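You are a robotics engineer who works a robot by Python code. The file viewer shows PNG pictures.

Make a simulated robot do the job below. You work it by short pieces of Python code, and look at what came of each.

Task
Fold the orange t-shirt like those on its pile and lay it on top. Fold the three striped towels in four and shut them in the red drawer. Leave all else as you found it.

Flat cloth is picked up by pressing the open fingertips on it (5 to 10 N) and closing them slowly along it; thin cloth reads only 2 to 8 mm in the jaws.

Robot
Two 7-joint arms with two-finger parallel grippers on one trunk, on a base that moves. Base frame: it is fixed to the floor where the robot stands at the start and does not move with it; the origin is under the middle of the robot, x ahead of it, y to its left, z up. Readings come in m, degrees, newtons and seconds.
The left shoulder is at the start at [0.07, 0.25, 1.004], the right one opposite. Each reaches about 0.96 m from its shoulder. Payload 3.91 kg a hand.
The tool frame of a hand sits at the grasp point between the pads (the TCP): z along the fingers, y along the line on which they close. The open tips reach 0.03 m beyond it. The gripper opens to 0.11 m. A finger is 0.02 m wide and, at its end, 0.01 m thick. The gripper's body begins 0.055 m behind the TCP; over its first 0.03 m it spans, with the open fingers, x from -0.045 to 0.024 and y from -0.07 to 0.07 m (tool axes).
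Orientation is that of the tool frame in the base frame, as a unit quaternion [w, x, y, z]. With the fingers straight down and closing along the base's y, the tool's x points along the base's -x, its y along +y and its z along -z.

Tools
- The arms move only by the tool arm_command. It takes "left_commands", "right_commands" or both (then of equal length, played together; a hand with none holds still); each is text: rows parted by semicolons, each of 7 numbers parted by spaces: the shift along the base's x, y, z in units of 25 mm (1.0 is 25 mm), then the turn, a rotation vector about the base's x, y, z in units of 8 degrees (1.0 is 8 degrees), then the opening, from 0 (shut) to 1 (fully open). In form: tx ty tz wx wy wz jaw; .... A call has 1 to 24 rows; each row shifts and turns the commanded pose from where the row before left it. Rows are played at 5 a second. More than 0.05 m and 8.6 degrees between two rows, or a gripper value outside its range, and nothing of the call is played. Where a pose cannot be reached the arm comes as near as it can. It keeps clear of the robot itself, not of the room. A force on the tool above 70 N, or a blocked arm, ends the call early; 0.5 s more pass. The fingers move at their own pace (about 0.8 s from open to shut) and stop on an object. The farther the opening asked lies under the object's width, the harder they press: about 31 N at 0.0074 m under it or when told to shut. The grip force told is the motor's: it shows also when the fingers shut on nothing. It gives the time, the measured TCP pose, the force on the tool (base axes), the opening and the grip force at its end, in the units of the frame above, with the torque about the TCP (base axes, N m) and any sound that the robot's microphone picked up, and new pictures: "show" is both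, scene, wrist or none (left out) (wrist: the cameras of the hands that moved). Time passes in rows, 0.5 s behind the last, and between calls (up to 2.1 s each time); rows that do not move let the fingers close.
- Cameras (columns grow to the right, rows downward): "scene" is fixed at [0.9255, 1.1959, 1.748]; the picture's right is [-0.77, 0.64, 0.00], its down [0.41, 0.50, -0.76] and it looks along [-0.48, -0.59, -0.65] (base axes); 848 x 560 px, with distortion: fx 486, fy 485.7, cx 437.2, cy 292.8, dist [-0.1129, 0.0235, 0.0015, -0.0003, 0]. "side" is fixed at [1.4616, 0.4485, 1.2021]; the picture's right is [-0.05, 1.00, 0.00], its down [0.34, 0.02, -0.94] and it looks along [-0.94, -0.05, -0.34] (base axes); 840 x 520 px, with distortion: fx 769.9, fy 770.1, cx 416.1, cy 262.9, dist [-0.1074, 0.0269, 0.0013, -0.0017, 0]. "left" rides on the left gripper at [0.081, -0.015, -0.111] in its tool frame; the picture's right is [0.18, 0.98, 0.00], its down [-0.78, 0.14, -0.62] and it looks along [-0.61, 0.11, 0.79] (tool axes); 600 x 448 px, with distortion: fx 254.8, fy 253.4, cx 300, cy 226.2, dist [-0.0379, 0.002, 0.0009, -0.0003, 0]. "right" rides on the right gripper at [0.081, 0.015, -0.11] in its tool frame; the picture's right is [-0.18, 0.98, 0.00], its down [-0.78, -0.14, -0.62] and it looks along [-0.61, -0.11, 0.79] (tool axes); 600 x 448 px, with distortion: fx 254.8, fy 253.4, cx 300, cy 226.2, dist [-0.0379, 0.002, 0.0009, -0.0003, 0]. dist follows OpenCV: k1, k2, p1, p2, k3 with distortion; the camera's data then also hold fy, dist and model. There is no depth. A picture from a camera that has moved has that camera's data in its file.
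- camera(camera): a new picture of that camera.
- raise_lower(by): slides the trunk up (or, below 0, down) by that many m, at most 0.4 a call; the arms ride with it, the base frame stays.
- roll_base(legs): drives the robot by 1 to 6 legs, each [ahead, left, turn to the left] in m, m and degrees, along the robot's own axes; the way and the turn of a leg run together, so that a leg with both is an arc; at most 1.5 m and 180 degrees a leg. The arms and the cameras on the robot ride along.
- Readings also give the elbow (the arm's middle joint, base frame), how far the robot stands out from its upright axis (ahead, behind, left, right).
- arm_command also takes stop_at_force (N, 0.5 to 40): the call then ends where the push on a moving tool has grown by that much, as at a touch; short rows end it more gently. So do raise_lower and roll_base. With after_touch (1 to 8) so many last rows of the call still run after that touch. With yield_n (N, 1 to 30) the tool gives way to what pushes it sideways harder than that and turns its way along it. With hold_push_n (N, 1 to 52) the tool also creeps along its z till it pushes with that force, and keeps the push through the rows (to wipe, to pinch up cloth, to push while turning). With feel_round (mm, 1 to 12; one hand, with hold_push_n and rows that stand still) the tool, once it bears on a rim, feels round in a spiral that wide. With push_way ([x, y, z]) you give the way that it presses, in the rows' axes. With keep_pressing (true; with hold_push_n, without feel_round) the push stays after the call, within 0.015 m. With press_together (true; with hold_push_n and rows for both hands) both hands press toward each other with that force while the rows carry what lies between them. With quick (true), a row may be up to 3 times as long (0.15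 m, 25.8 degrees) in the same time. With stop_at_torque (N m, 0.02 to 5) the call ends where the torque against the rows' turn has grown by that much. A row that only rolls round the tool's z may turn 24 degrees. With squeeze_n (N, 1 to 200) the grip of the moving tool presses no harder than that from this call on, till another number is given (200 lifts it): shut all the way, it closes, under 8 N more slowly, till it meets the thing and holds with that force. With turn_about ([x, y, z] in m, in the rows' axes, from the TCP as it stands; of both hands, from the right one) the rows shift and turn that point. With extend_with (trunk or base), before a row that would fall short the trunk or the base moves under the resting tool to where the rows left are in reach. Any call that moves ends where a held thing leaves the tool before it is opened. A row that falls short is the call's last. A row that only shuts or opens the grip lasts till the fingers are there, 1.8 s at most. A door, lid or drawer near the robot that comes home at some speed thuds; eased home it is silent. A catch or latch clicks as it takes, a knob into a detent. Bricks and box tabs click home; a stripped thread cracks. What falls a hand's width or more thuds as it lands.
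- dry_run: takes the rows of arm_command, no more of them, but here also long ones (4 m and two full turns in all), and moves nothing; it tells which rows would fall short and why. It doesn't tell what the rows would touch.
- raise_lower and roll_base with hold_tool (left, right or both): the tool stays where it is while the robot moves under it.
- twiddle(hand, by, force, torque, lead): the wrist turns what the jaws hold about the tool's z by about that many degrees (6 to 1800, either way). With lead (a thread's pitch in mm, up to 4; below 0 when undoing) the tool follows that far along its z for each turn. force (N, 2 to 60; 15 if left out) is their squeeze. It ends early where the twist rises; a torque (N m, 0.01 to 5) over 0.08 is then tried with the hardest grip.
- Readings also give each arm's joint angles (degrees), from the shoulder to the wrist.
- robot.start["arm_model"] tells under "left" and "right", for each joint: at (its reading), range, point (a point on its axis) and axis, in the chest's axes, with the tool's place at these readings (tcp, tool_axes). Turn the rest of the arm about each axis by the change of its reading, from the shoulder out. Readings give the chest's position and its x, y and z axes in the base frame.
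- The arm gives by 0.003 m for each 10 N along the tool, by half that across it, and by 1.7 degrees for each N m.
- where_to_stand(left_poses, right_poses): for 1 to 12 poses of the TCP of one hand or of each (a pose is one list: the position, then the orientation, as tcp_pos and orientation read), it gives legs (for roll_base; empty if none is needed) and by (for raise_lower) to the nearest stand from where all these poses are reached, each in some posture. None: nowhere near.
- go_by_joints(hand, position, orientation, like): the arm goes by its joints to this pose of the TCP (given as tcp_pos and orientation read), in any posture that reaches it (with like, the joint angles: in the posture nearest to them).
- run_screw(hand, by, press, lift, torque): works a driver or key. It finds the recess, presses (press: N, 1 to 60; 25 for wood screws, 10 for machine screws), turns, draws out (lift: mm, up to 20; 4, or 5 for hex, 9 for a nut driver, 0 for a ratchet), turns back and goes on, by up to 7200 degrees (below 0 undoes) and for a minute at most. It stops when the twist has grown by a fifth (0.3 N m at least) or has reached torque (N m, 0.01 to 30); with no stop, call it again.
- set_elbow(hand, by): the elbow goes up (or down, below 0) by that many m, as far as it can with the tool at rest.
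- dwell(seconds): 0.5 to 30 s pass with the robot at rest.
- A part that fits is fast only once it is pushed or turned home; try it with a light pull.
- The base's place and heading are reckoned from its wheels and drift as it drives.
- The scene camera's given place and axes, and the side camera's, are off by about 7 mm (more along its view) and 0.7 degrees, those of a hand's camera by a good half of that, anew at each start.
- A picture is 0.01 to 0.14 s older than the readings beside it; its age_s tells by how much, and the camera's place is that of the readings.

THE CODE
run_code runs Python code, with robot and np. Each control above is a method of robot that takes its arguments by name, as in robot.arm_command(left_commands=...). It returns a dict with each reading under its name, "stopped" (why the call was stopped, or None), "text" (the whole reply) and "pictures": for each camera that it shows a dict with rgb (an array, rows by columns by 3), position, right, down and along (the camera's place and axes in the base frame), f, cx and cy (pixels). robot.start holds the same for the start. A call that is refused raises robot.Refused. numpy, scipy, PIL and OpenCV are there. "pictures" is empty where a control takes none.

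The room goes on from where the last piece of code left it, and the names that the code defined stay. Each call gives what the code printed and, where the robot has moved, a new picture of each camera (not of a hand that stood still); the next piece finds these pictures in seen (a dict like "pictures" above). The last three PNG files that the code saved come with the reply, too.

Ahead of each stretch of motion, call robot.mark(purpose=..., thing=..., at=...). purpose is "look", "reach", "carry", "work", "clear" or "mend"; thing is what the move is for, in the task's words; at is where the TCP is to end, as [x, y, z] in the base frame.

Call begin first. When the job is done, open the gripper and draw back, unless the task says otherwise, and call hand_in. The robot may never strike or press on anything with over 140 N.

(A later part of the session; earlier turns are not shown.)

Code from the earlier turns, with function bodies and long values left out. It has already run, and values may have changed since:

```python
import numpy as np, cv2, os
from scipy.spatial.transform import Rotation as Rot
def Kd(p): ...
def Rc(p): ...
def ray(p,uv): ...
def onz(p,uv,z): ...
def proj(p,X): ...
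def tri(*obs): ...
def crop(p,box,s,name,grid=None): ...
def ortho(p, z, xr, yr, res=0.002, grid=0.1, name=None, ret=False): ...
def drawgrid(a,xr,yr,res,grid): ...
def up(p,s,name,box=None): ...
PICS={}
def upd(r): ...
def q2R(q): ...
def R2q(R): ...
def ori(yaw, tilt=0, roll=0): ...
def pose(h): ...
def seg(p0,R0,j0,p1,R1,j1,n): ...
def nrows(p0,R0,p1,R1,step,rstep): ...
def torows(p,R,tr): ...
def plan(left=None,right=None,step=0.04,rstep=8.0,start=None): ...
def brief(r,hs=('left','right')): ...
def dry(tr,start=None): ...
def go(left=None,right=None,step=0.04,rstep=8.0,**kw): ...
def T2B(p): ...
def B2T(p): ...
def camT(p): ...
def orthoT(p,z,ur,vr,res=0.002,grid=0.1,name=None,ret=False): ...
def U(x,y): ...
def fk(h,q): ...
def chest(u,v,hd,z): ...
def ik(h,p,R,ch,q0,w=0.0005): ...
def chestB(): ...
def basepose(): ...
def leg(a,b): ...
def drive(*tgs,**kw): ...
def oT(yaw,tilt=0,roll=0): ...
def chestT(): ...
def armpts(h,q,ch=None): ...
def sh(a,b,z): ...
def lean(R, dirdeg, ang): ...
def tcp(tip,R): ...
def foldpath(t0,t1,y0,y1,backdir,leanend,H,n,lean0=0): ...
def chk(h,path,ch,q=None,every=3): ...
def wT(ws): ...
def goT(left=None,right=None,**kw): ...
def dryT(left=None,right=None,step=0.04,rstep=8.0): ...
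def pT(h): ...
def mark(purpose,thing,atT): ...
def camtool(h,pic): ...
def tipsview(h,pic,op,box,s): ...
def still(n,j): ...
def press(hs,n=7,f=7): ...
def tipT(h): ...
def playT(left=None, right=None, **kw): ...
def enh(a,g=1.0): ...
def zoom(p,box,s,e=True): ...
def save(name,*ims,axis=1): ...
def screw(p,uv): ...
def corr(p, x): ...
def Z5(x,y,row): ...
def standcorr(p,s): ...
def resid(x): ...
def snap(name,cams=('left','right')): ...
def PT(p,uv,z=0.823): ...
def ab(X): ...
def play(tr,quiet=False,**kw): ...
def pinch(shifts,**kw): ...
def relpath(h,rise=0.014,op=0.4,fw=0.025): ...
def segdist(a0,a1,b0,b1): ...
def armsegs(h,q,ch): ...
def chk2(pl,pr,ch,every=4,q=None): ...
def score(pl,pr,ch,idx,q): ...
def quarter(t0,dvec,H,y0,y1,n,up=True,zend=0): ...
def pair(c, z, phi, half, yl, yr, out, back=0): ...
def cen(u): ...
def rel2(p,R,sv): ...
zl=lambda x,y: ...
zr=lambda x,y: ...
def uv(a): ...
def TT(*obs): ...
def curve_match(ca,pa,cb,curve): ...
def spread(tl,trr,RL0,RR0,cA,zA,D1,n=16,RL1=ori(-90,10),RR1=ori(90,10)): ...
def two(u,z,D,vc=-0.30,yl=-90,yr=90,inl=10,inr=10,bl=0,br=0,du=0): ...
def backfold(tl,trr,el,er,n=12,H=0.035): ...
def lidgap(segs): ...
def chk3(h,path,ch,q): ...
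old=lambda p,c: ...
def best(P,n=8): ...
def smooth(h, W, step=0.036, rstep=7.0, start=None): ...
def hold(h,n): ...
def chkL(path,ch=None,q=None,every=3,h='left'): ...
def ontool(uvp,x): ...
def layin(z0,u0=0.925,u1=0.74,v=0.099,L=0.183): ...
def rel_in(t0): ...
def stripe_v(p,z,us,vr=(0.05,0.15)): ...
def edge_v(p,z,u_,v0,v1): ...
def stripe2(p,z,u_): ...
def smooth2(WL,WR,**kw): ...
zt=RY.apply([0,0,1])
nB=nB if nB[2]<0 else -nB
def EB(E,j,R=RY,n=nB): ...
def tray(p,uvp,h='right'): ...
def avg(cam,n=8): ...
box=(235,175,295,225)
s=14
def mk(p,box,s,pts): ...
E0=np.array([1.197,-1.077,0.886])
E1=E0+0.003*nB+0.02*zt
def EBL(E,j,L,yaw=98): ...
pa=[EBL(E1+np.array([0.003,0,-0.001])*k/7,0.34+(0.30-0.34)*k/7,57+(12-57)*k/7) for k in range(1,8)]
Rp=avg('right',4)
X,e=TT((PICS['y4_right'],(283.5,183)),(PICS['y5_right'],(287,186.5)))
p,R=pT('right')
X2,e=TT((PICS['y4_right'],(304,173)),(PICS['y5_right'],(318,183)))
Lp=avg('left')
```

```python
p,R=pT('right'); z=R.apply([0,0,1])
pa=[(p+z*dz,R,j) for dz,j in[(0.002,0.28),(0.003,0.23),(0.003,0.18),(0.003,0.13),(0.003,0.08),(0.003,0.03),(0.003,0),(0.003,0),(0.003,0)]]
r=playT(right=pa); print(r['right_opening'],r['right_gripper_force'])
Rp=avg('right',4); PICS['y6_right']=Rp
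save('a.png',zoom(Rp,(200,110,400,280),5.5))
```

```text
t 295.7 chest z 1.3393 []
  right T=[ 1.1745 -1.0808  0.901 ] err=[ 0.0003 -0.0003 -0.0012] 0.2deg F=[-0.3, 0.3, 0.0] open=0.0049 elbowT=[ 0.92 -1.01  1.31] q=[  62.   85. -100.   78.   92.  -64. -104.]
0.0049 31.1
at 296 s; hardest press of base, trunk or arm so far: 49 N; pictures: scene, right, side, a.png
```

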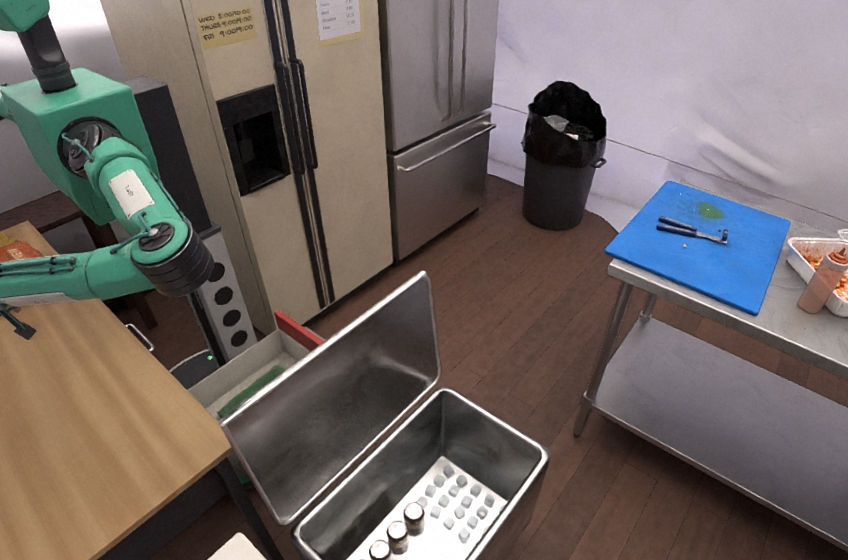

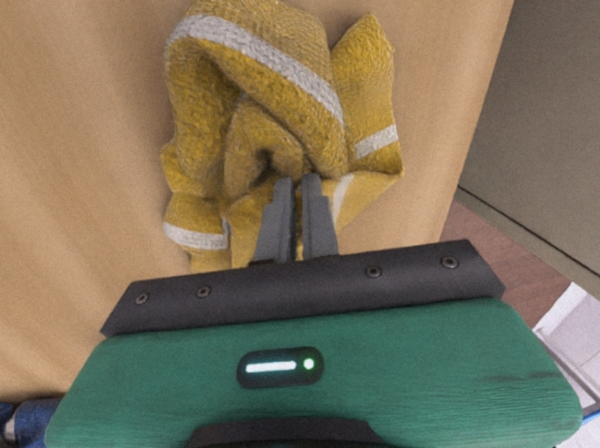

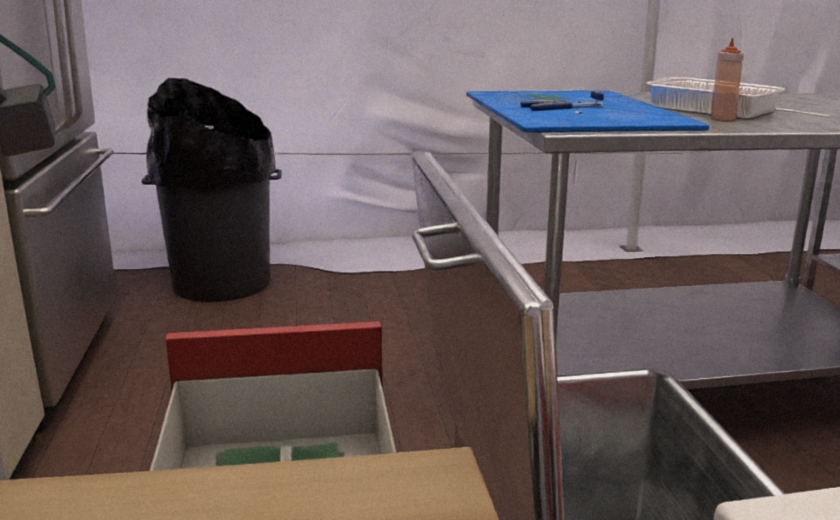

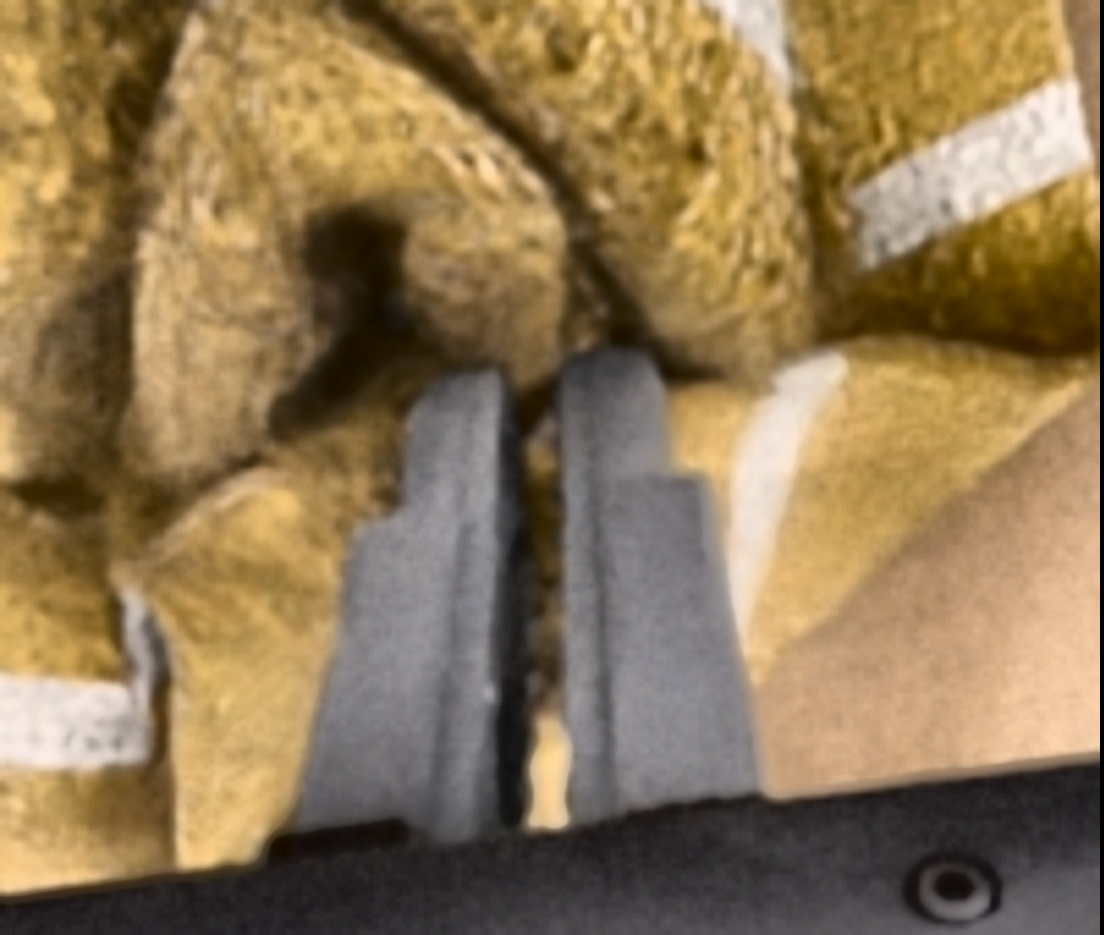

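```python
pa=smooth('right',[((1.176,-1.081,0.96),lean(ori(97),187,8),0),((1.18,-1.08,1.05),ori(95),0)],step=0.025)
mark('work','yellow striped towel',(1.26,-0.50,1.41))
r=playT(right=pa)
Rp=avg('right',3); PICS['y7_right']=Rp; Lp=avg('left'); PICS['y7_left']=Lp
save('a.png',zoom(Rp,(180,40,420,280),4.5))
save('b.png',zoom(Lp,(200,160,320,270),8))
```

```text
t 297.4 chest z 1.3398 []
  right T=[ 1.1803 -1.0803  1.0503] err=[ 0.0004 -0.0003  0.0003] 0.2deg F=[-0.1, 0.1, -0.5] open=0.0049 elbowT=[ 0.83 -1.01  1.35] q=[  76.  100.  -93.   92.   92.  -73. -103.]
at 299 s; hardest press of base, trunk or arm so far: 49 N; pictures: scene, right, side, a.png, b.png
```

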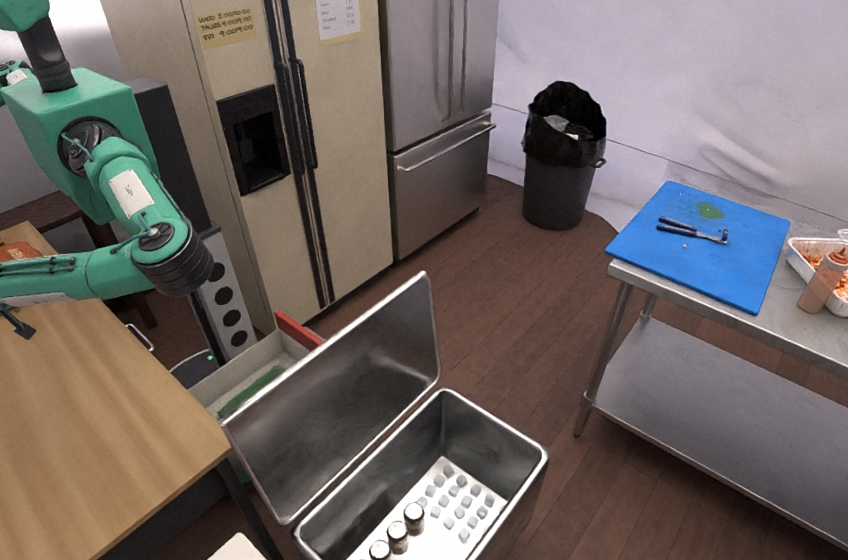

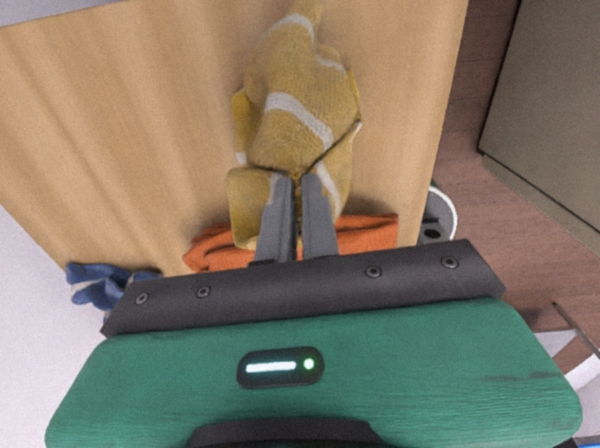

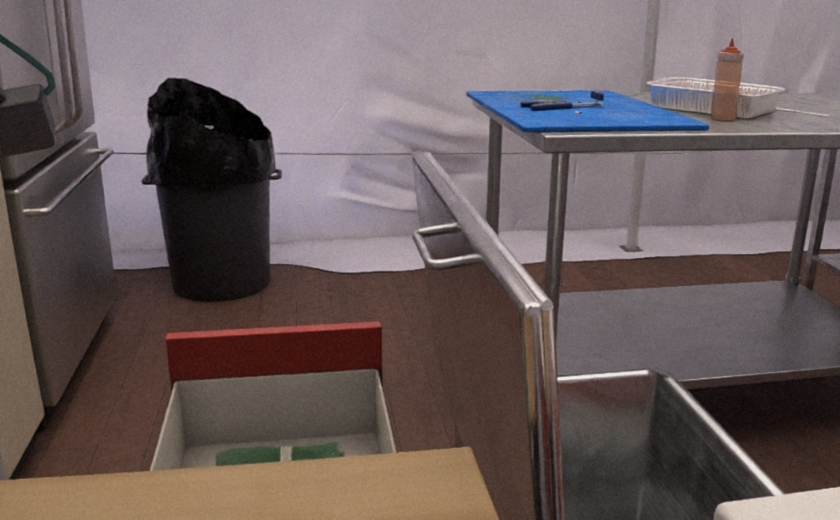

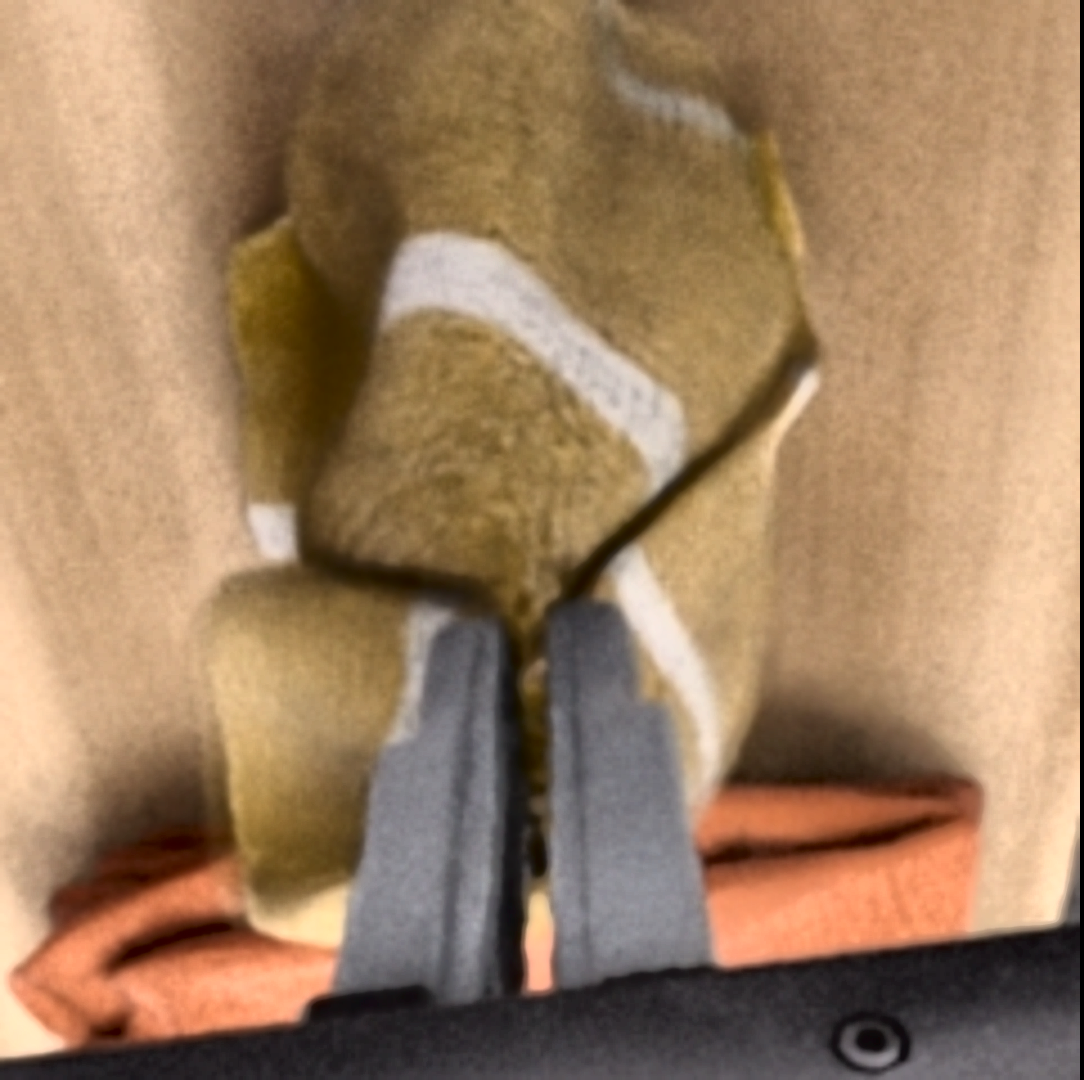

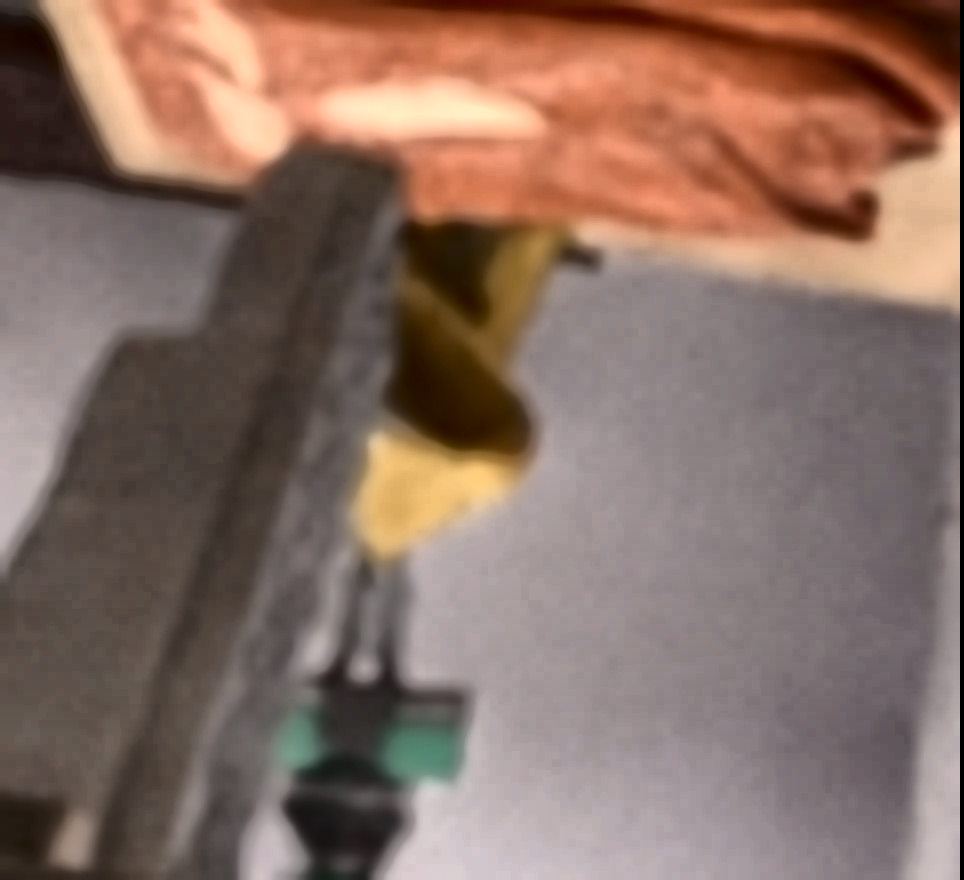

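```python
pa=smooth('right',[((1.19,-1.06,1.22),ori(93),0),((1.20,-1.02,1.29),ori(92),0)],step=0.035)
r=playT(right=pa)
r=upd(robot.raise_lower(by=0.07))
pa=smooth('right',[((1.23,-0.80,1.385),ori(91),0),((1.255,-0.56,1.39),ori(90),0),((1.26,-0.50,1.39),ori(90),0)],step=0.035)
pa=pa+[pa[-1]]
d=dryT(right=pa); print(d['text'][:200])
r=playT(right=pa)
```

```text
t 300.7 chest z 1.3385 []
  right T=[ 1.1995 -1.0208  1.29  ] err=[-0.0003 -0.0009  0.    ] 0.2deg F=[0.1, 0.5, -0.7] open=0.0049 elbowT=[ 0.85 -1.01  1.35] q=[  86.   96.  -65.   98.   94. -110.  -90.]
every row is in reach
every row is in reach
t 307.2 chest z 1.4085 []
  right T=[ 1.2602 -0.4998  1.3908] err=[0.0001 0.0003 0.0008] 0.2deg F=[-0.5, 0.3, -0.3] open=0.0049 elbowT=[ 1.19 -0.86  1.5 ] q=[ 105.   40.  -79.  119.  110. -102.   -8.]
at 307 s; hardest press of base, trunk or arm so far: 49 N; pictures: scene, right, left, side
```

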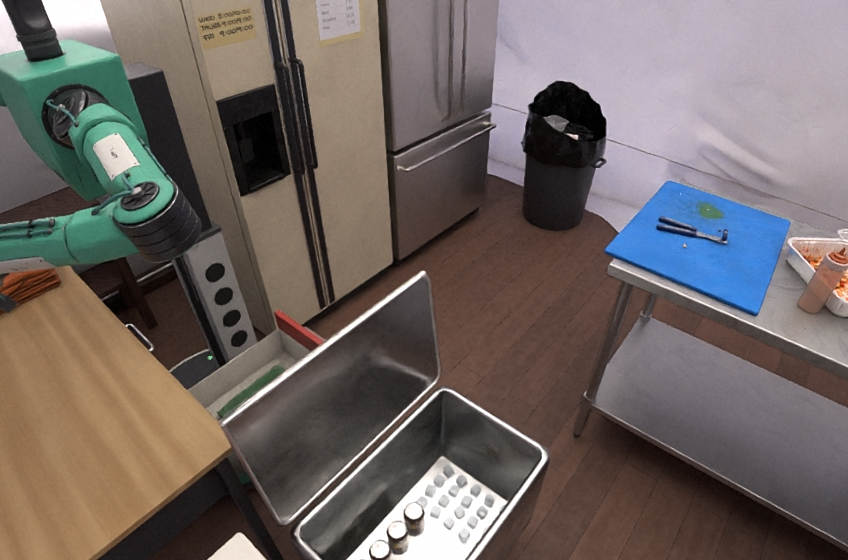

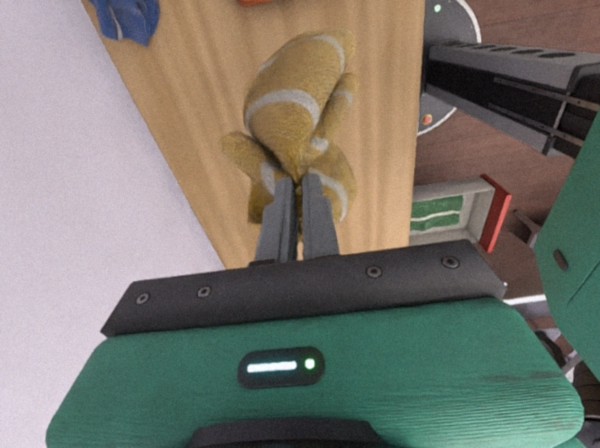

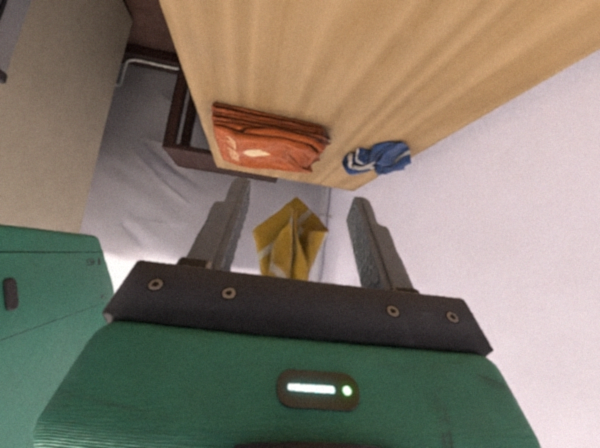

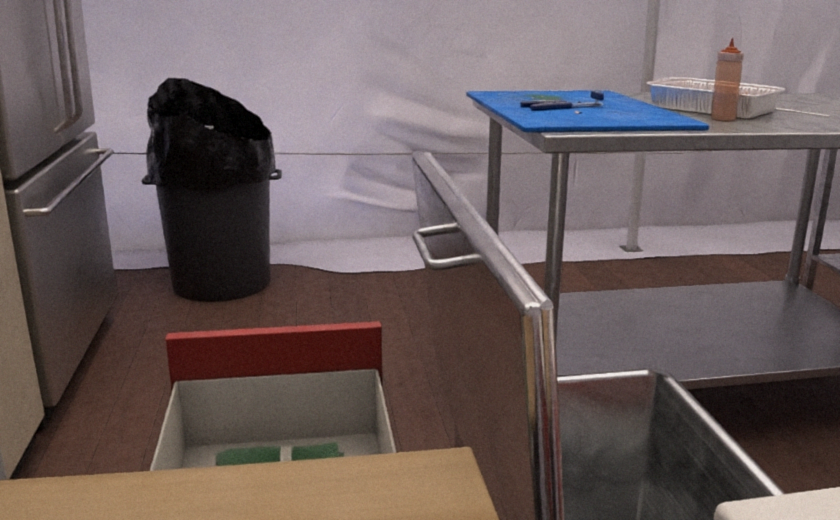

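```python
PICS['y8_left']=avg('left',4); PICS['y8_right']=avg('right',4)
save('a.png',zoom(PICS['y8_left'],(170,60,400,300),4.5,e=False))
save('b.png',zoom(PICS['y8_right'],(180,40,420,280),4.5))
print(pT('left')[0],pT('right')[0],B2T(PICS['y8_left']['position']))
```

```text
[ 1.203  -0.1256  1.1879] [ 1.2602 -0.4998  1.3908] [1.1778 0.0085 1.2028]
at 311 s; hardest press of base, trunk or arm so far: 49 N; pictures: a.png, b.png
```

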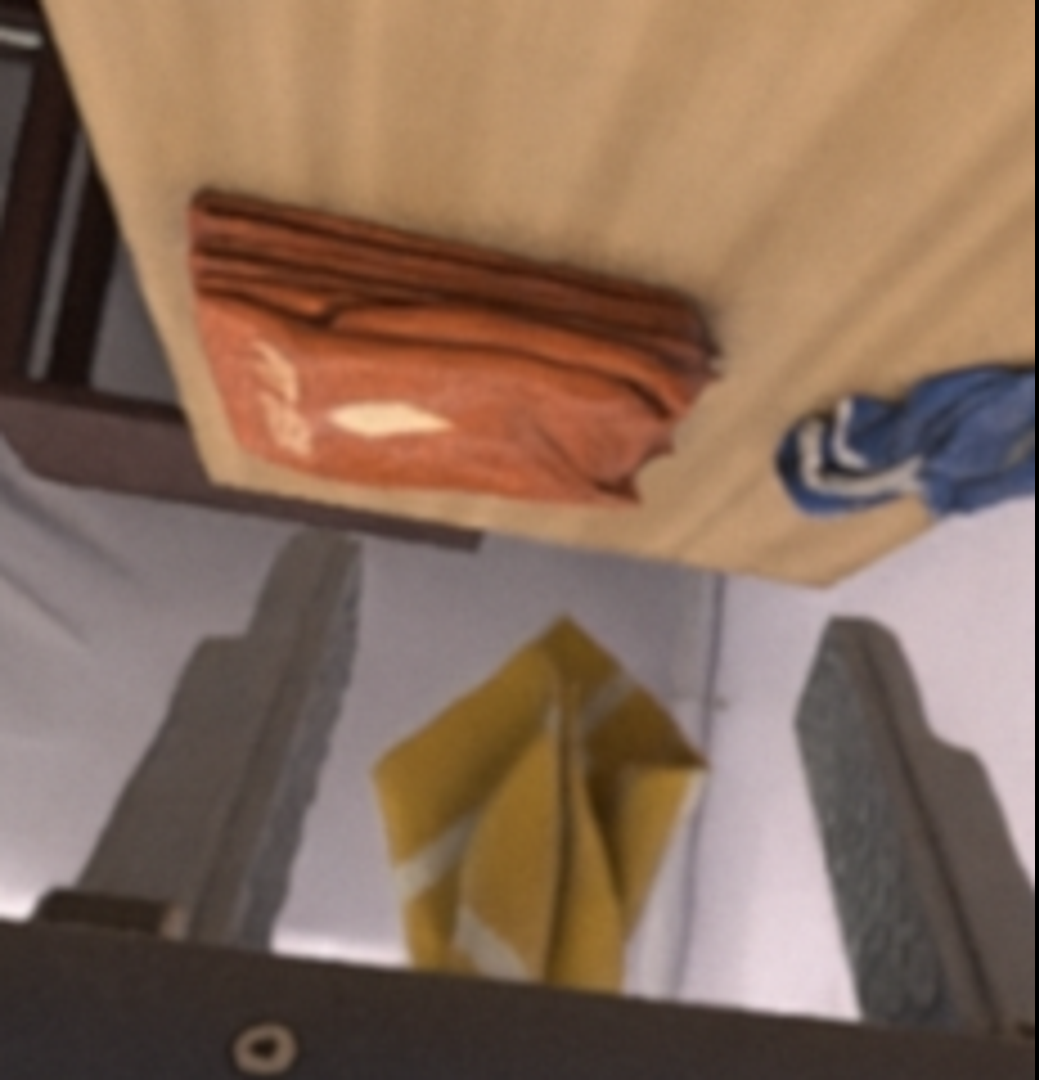

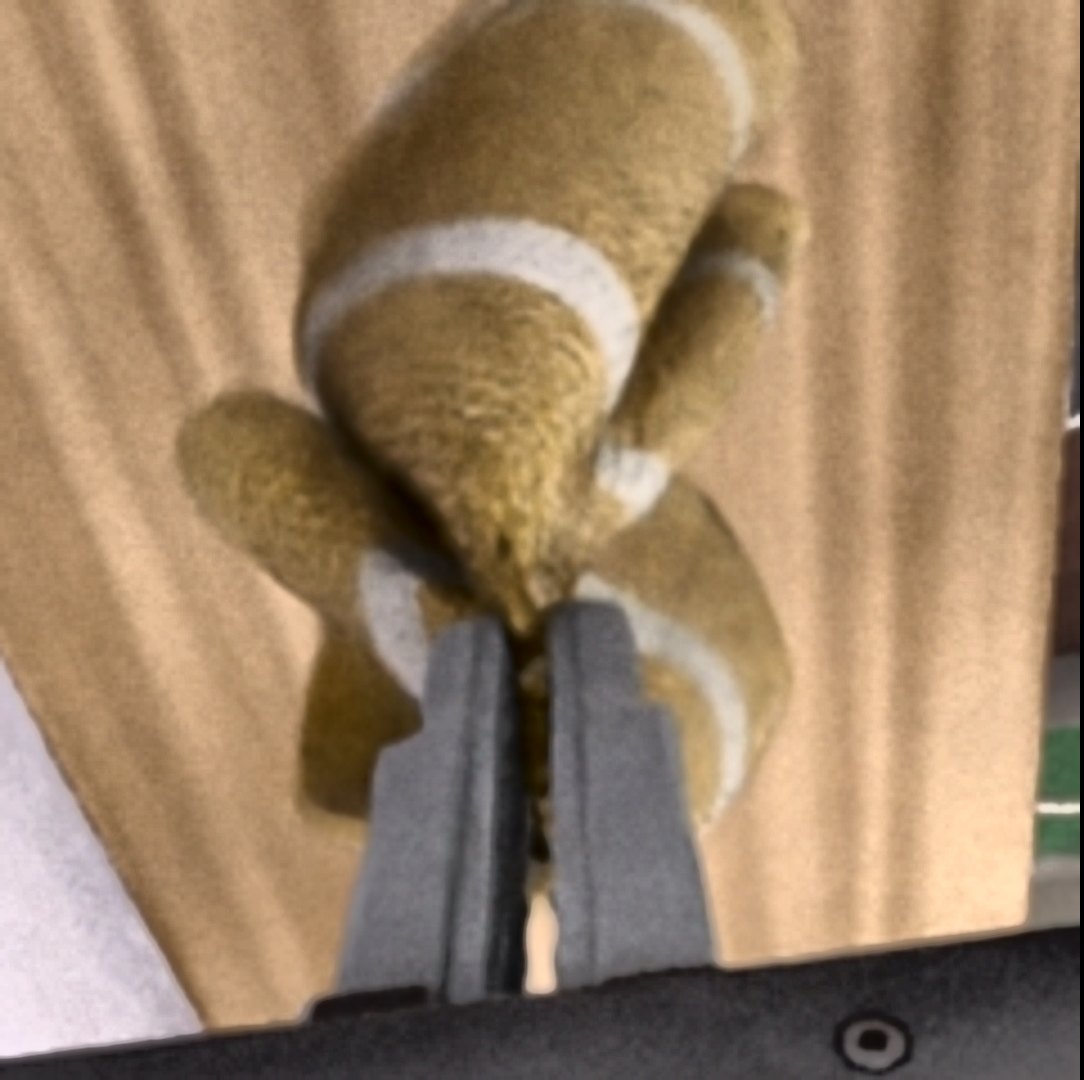

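```python
save('a.png',np.ascontiguousarray(np.rot90(zoom(PICS['y8_left'],(240,185,340,285),10),2)))
crop(PICS['y8_right'],(200,10,380,240),4.5,'b.png',grid=20)
Lc=PICS['y8_left']
def onv(p,uvp,v):
    o=B2T(p['position']); d=B2T(np.array(ray(p,uvp)).ravel()[:3]); return o+d*(v-o[1])/d[1]
for q_ in[(295.5,196.5),(296,212),(253,231),(327,230),(290,203)]:
    print(q_,[onv(Lc,q_,v).round(3).tolist() for v in(-0.44,-0.50,-0.56)],[proj(PICS['y8_right'],T2B(onv(Lc,q_,v))[None])[0].round().tolist() for v in(-0.44,-0.50,-0.56)])
```

```text
(295.5, 196.5) [[1.25, -0.44, 1.091], [1.26, -0.5, 1.076], [1.27, -0.56, 1.061]] [[313.0, 138.0], [300.0, 97.0], [286.0, 52.0]]
(296, 212) [[1.255, -0.44, 1.119], [1.265, -0.5, 1.108], [1.275, -0.56, 1.097]] [[311.0, 144.0], [297.0, 102.0], [281.0, 55.0]]
(253, 231) [[1.184, -0.44, 1.165], [1.185, -0.5, 1.16], [1.186, -0.56, 1.155]] [[364.0, 147.0], [360.0, 99.0], [356.0, 42.0]]
(327, 230) [[1.317, -0.44, 1.144], [1.335, -0.5, 1.136], [1.354, -0.56, 1.128]] [[270.0, 157.0], [246.0, 117.0], [219.0, 70.0]]
(290, 203) [[1.242, -0.44, 1.105], [1.25, -0.5, 1.092], [1.259, -0.56, 1.079]] [[319.0, 139.0], [307.0, 98.0], [293.0, 52.0]]
at 311 s; hardest press of base, trunk or arm so far: 49 N; pictures: a.png, b.png
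```

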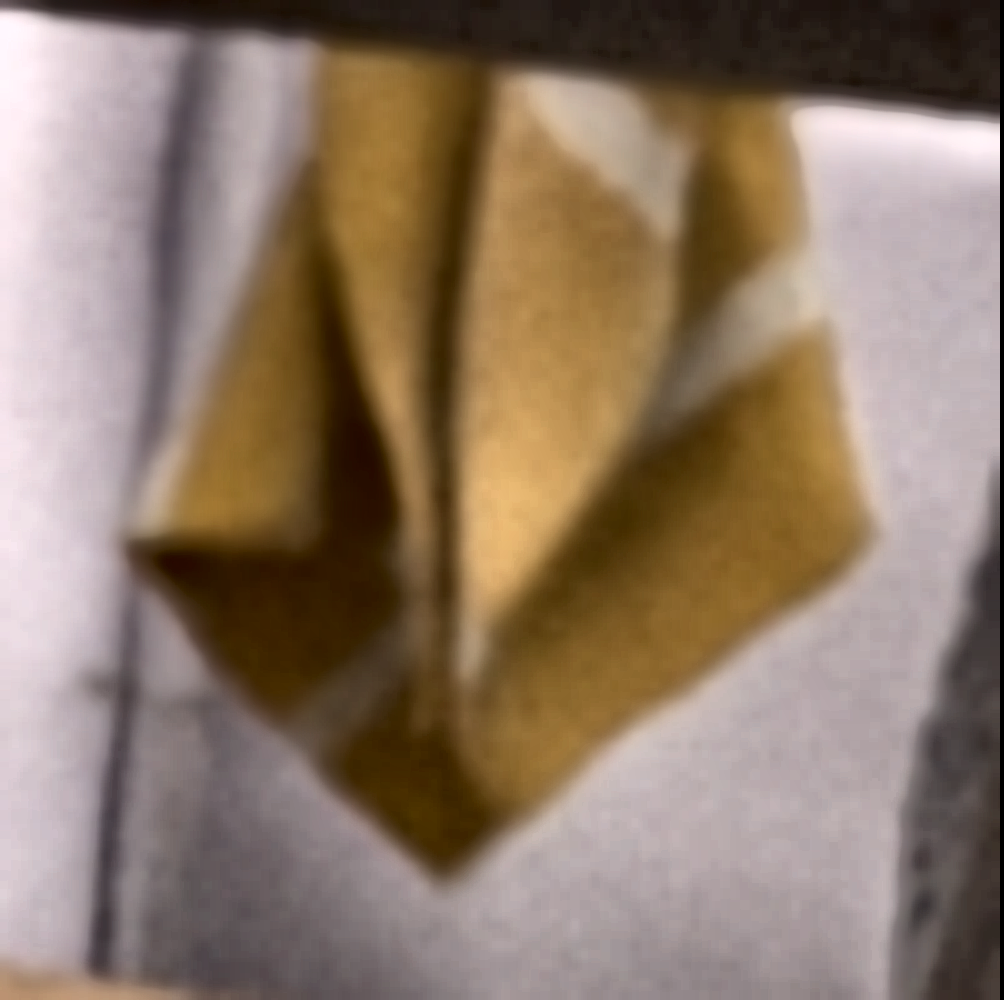

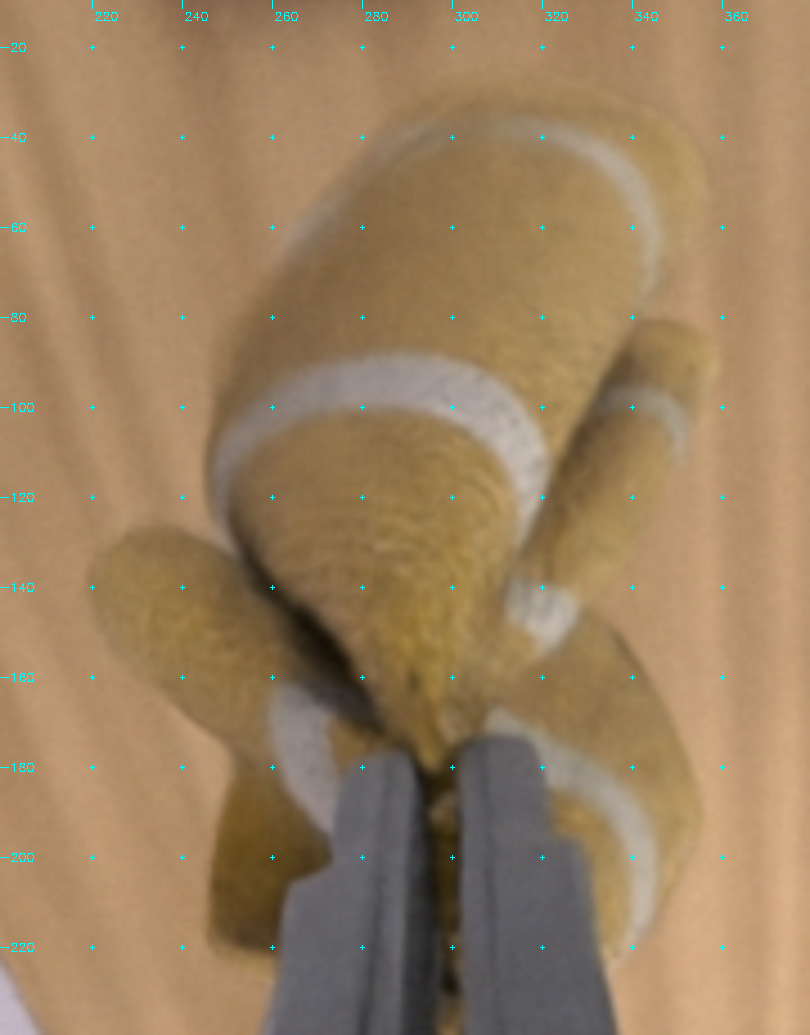

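```python
pa=smooth('left',[((1.25,-0.33,1.135),ori(-88,82),0.4)])
chkL(pa,every=3); print(dryT(left=pa)['text'][:100])
mark('reach','yellow striped towel',(1.253,-0.44,1.135))
r=playT(left=pa)
PICS['y9_left']=avg('left',4)
crop(PICS['y9_left'],(160,40,440,290),4.2,'a.png',grid=20)
```

```text
0 [ 1.21 -0.15  1.18] 0.0 0 [ 48.  78. -65. 132. 109. -44. -49.] [0.96 0.27 1.35] lid 0.333 gap 0.357 ('fingers', 'fingers')
3 [ 1.23 -0.24  1.16] 0.0 0 [ 41.  64. -65. 127. 113. -33. -58.] [1.02 0.24 1.27] lid 0.263 gap 0.293 ('fingers', 'fingers')
6 [ 1.25 -0.33  1.14] 0.0 0 [ 30.  47. -59. 117. 121. -31. -74.] [1.04 0.17 1.17] lid 0.205 gap 0.247 ('fingers', 'fingers')
every row is in reach
every row is in reach
t 314.1 chest z 1.4092 []
  left T=[ 1.2499 -0.3315  1.1353] err=[ 0.0002 -0.0015  0.0003] 0.2deg F=[0.5, -1.0, 0.2] open=0.0444 elbowT=[1.04 0.17 1.17] q=[ 31.  47. -60. 117. 121. -30. -74.]
at 315 s; hardest press of base, trunk or arm so far: 49 N; pictures: scene, left, side, a.png
```

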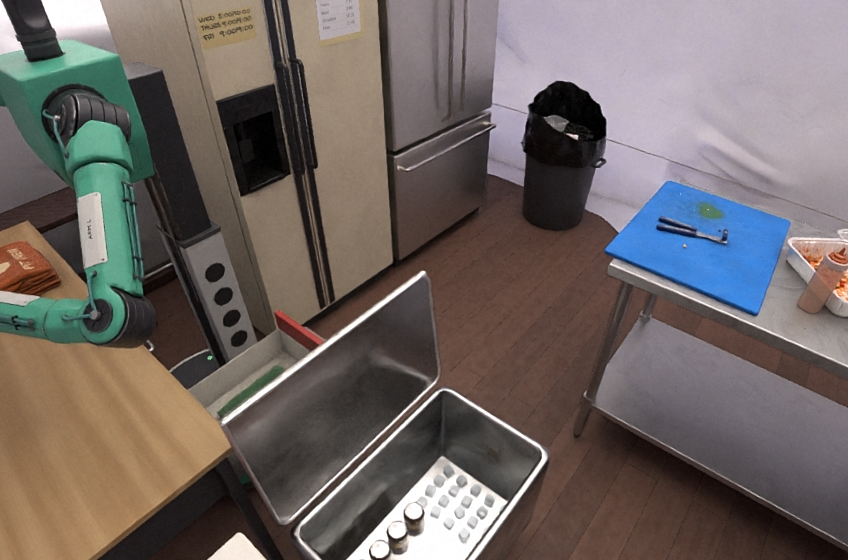

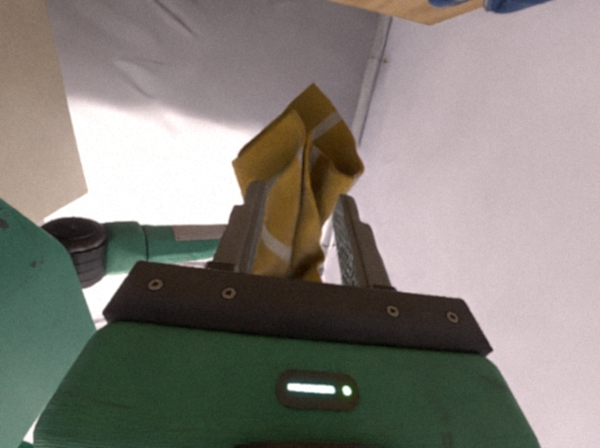

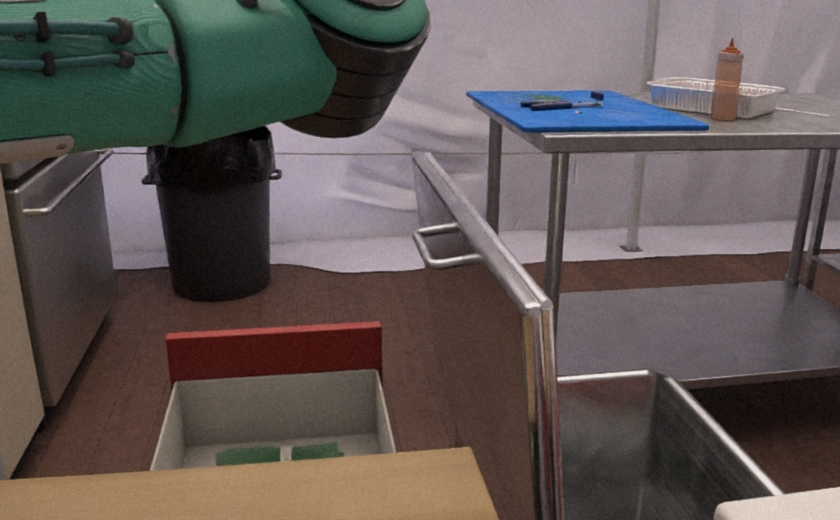

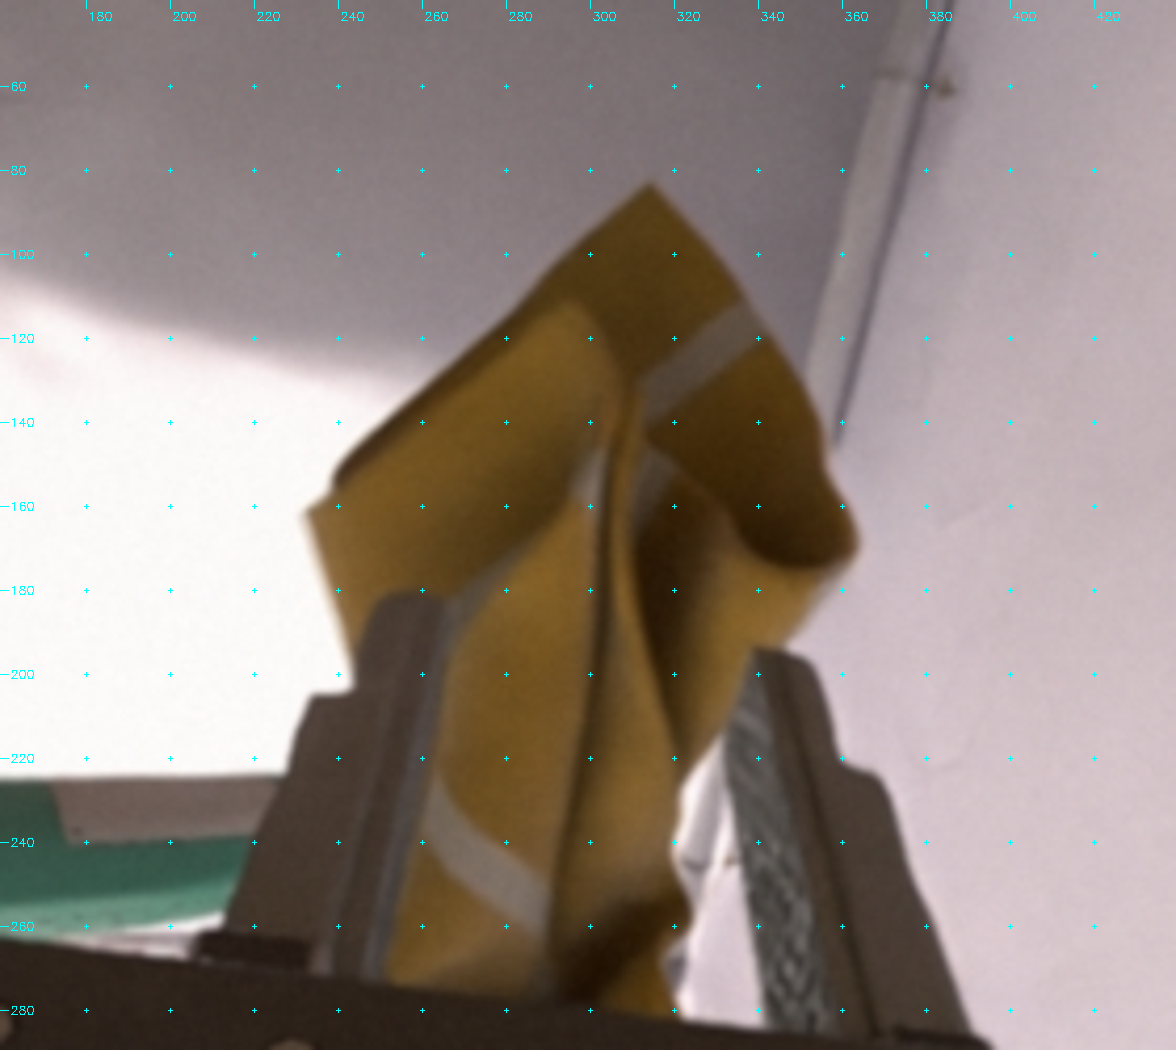

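```python
A,B=PICS['y8_left'],PICS['y9_left']
print('C',TT((A,(295.5,196.5)),(B,(314,82.5))))
print('D',TT((A,(290,203.5)),(B,(295,111))))
print('B',TT((A,(297.5,212)),(B,(310,127))))
print('fold near',TT((A,(252,232)),(B,(232,161))))
print('fold far',TT((A,(327.5,230)),(B,(363,171))))
print('C stripe end',TT((A,(309,211)),(B,(338,114))))
print('D stripe',TT((A,(293,220)),(B,(301,150))))
print('D mid stripe',TT((A,(287.5,277)),(B,(290,257))))
im=zoom(B,(220,70,380,290),6,e=False).astype(float); im=np.clip((im/150)**0.8*255,0,255).astype(np.uint8)
save('a.png',np.ascontiguousarray(np.rot90(im,2)))
```

```text
C (array([ 1.2684, -0.5575,  1.0617]), [0.0008, 0.0008])
D (array([ 1.2492, -0.5018,  1.0919]), [0.0016, 0.0016])
B (array([ 1.2685, -0.5093,  1.1059]), [0.0015, 0.0015])
fold near (array([ 1.1833, -0.5204,  1.1604]), [0.0, 0.0])
fold far (array([ 1.3312, -0.4838,  1.1378]), [0.0003, 0.0003])
C stripe end (array([ 1.3044, -0.5561,  1.0907]), [0.0003, 0.0003])
D stripe (array([ 1.2595, -0.4893,  1.1275]), [0.0001, 0.0001])
D mid stripe (array([ 1.26  , -0.447 ,  1.2378]), [0.0041, 0.0041])
at 315 s; hardest press of base, trunk or arm so far: 49 N; pictures: a.png
```

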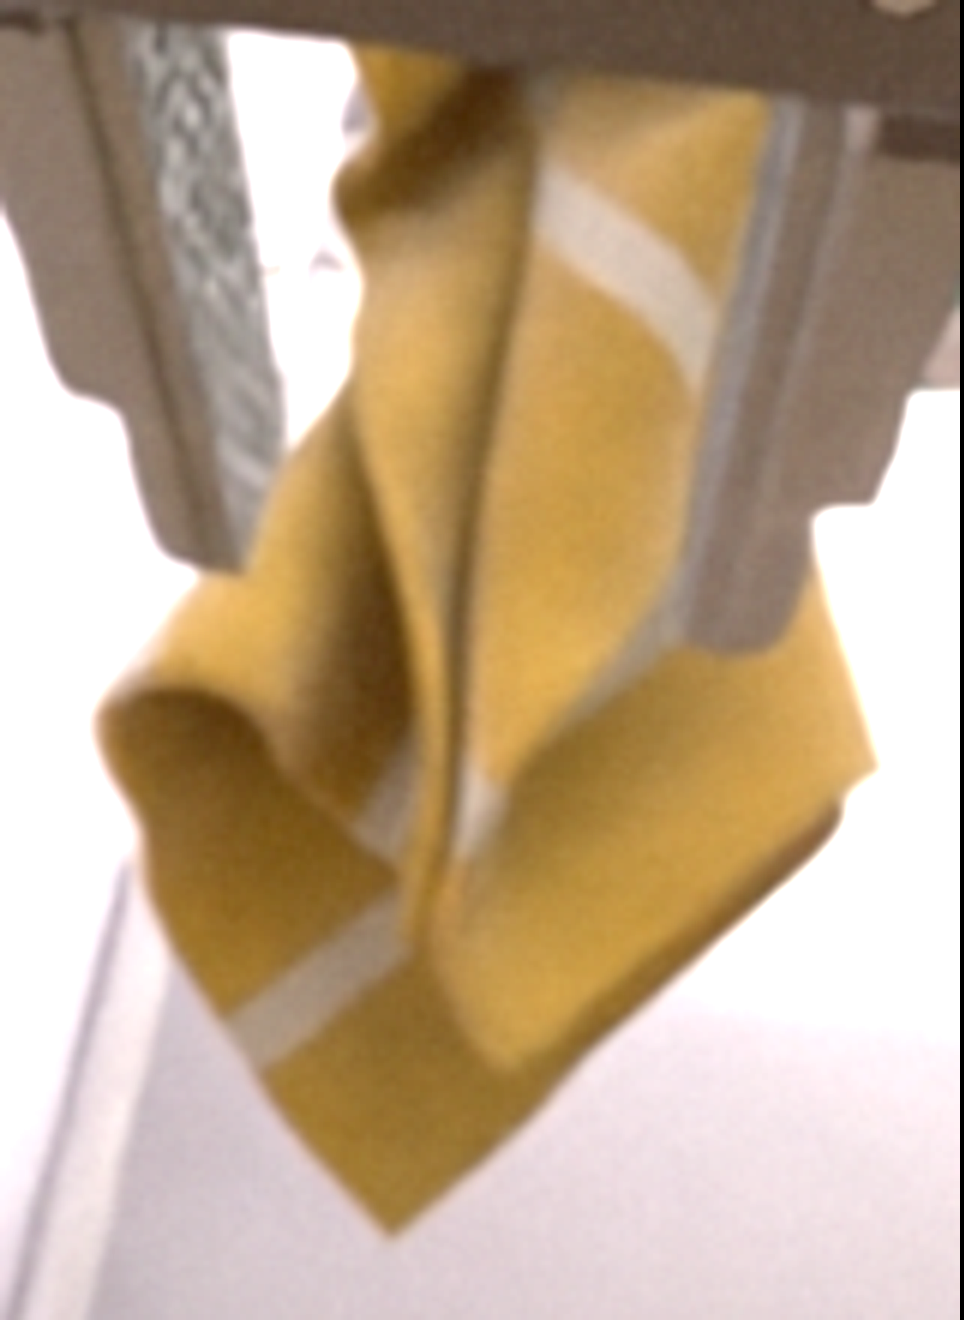

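```python
Cc=np.array([1.2684,-0.5575,1.0617]); es=np.array([1.3044,-0.5561,1.0907])-Cc; es/=np.linalg.norm(es)
print(curve_match(B,(250,143),PICS['y8_right'],[(357,50),(355,60),(345,70)]))
pR,RR=pT('right')
for dy,tl in[(-70,115),(-80,115),(-70,125)]:
    Rz=Rot.from_euler('z',dy,degrees=True); pn=np.array([1.30,-0.48,1.44]); Cn=pn+Rz.apply(Cc-pR); en=Rz.apply(es); yaw=np.degrees(np.arctan2(en[1],en[0]))
    RL=ori(yaw,tl); print(dy,tl,Cn,yaw)
    pl,pr=smooth2([(Cn-0.08*RL.apply([0,0,1]),RL,0.4)],[(pn,Rz*RR,0)],rstep=6)
    ql,qr=chk2(pl,pr,chestT(),every=20)
    q=chk3('left',[(Cn,RL)],chestT(),ql); print([ (n,round(min(a[2],b[2])-r_,3)) for a,b,r_,n in armsegs('left',q,chestT())])
    print(dryT(left=pl,right=pr)['text'][:200])
```

```text
((array([ 1.1999, -0.5328,  1.139 ]), [0.0016, 0.0016]), (np.float64(345.0), np.float64(70.0)))
-70 115 [ 1.2485 -0.5073  1.1116] -67.7729530325865
0 L 0.0 0 [ 28.  45. -58. 116. 122. -28. -78.] [1.03 0.16 1.15] R 0.0 0 [ 106.   39.  -79.  117.  110. -102.   -3.] [ 1.19 -0.85  1.5 ] gap 0.246 ('fingers', 'fingers')
11 L 0.0 0 [  -6.    9.  -35.  101.  135.  -39. -124.] [ 0.86 -0.06  1.01] R 0.0 0 [ 115.   34.  -87.  107.  115. -100.   55.] [ 1.19 -0.82  1.56] gap 0.305 ('fingers', 'fingers')
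  [ 1.25 -0.51  1.11] 0.0 0 [   1.    3.  -40.   98.  132.  -32. -122.] [ 0.9  -0.11  1.01] lid 0.361
[('upper', np.float64(0.955)), ('fore', np.float64(0.96)), ('wrist', np.float64(0.983)), ('body', np.float64(1.054)), ('cam', np.float64(0.957)), ('fingers', np.float64(1.075))]
every row is in reach
every row is in reach
-80 115 [ 1.2446 -0.4979  1.1116] -77.7729530325865
0 L 0.0 0 [ 28.  45. -58. 116. 123. -30. -77.] [1.03 0.16 1.16] R 0.0 0 [ 106.   39.  -79.  117.  110. -102.   -3.] [ 1.19 -0.85  1.5 ] gap 0.246 ('fingers', 'fingers')
13 L 0.0 0 [   1.   14.  -38.   98.  139.  -45. -118.] [ 0.9  -0.03  1.02] R 0.0 0 [116.  34. -88. 107. 116. -99.  64.] [ 1.18 -0.82  1.56] gap 0.305 ('fingers', 'fingers')
  [ 1.24 -0.5   1.11] 0.0 0 [   6.    8.  -44.   96.  135.  -37. -116.] [ 0.94 -0.07  1.02] lid 0.346
[('upper', np.float64(0.961)), ('fore', np.float64(0.966)), ('wrist', np.float64(0.983)), ('body', np.float64(1.054)), ('cam', np.float64(0.957)), ('fingers', np.float64(1.075))]
every row is in reach
every row is in reach
-70 125 [ 1.2485 -0.5073  1.1116] -67.7729530325865
0 L 0.0 0 [ 26.  44. -57. 116. 123. -29. -79.] [1.03 0.15 1.15] R 0.0 0 [ 106.   39.  -79.  117.  110. -102.   -3.] [ 1.19 -0.85  1.5 ] gap 0.246 ('fingers', 'fingers')
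11 L 0.0 0 [  -6.    3.  -33.   92.  143.  -52. -134.] [ 0.86 -0.1   1.01] R 0.0 0 [ 115.   34.  -87.  107.  115. -100.   55.] [ 1.19 -0.82  1.56] gap 0.312 ('fingers', 'fingers')
  [ 1.25 -0.51  1.11] 0.0 0 [  -1.   -2.  -37.   91.  140.  -44. -132.] [ 0.89 -0.14  1.01] lid 0.39
[('upper', np.float64(0.955)), ('fore', np.float64(0.953)), ('wrist', np.float64(0.955)), ('body', np.float64(1.041)), ('cam', np.float64(0.947)), ('fingers', np.float64(1.068))]
every row is in reach
every row is in reach
at 316 s; hardest press of base, trunk or arm so far: 49 N; pictures: scene, side
```

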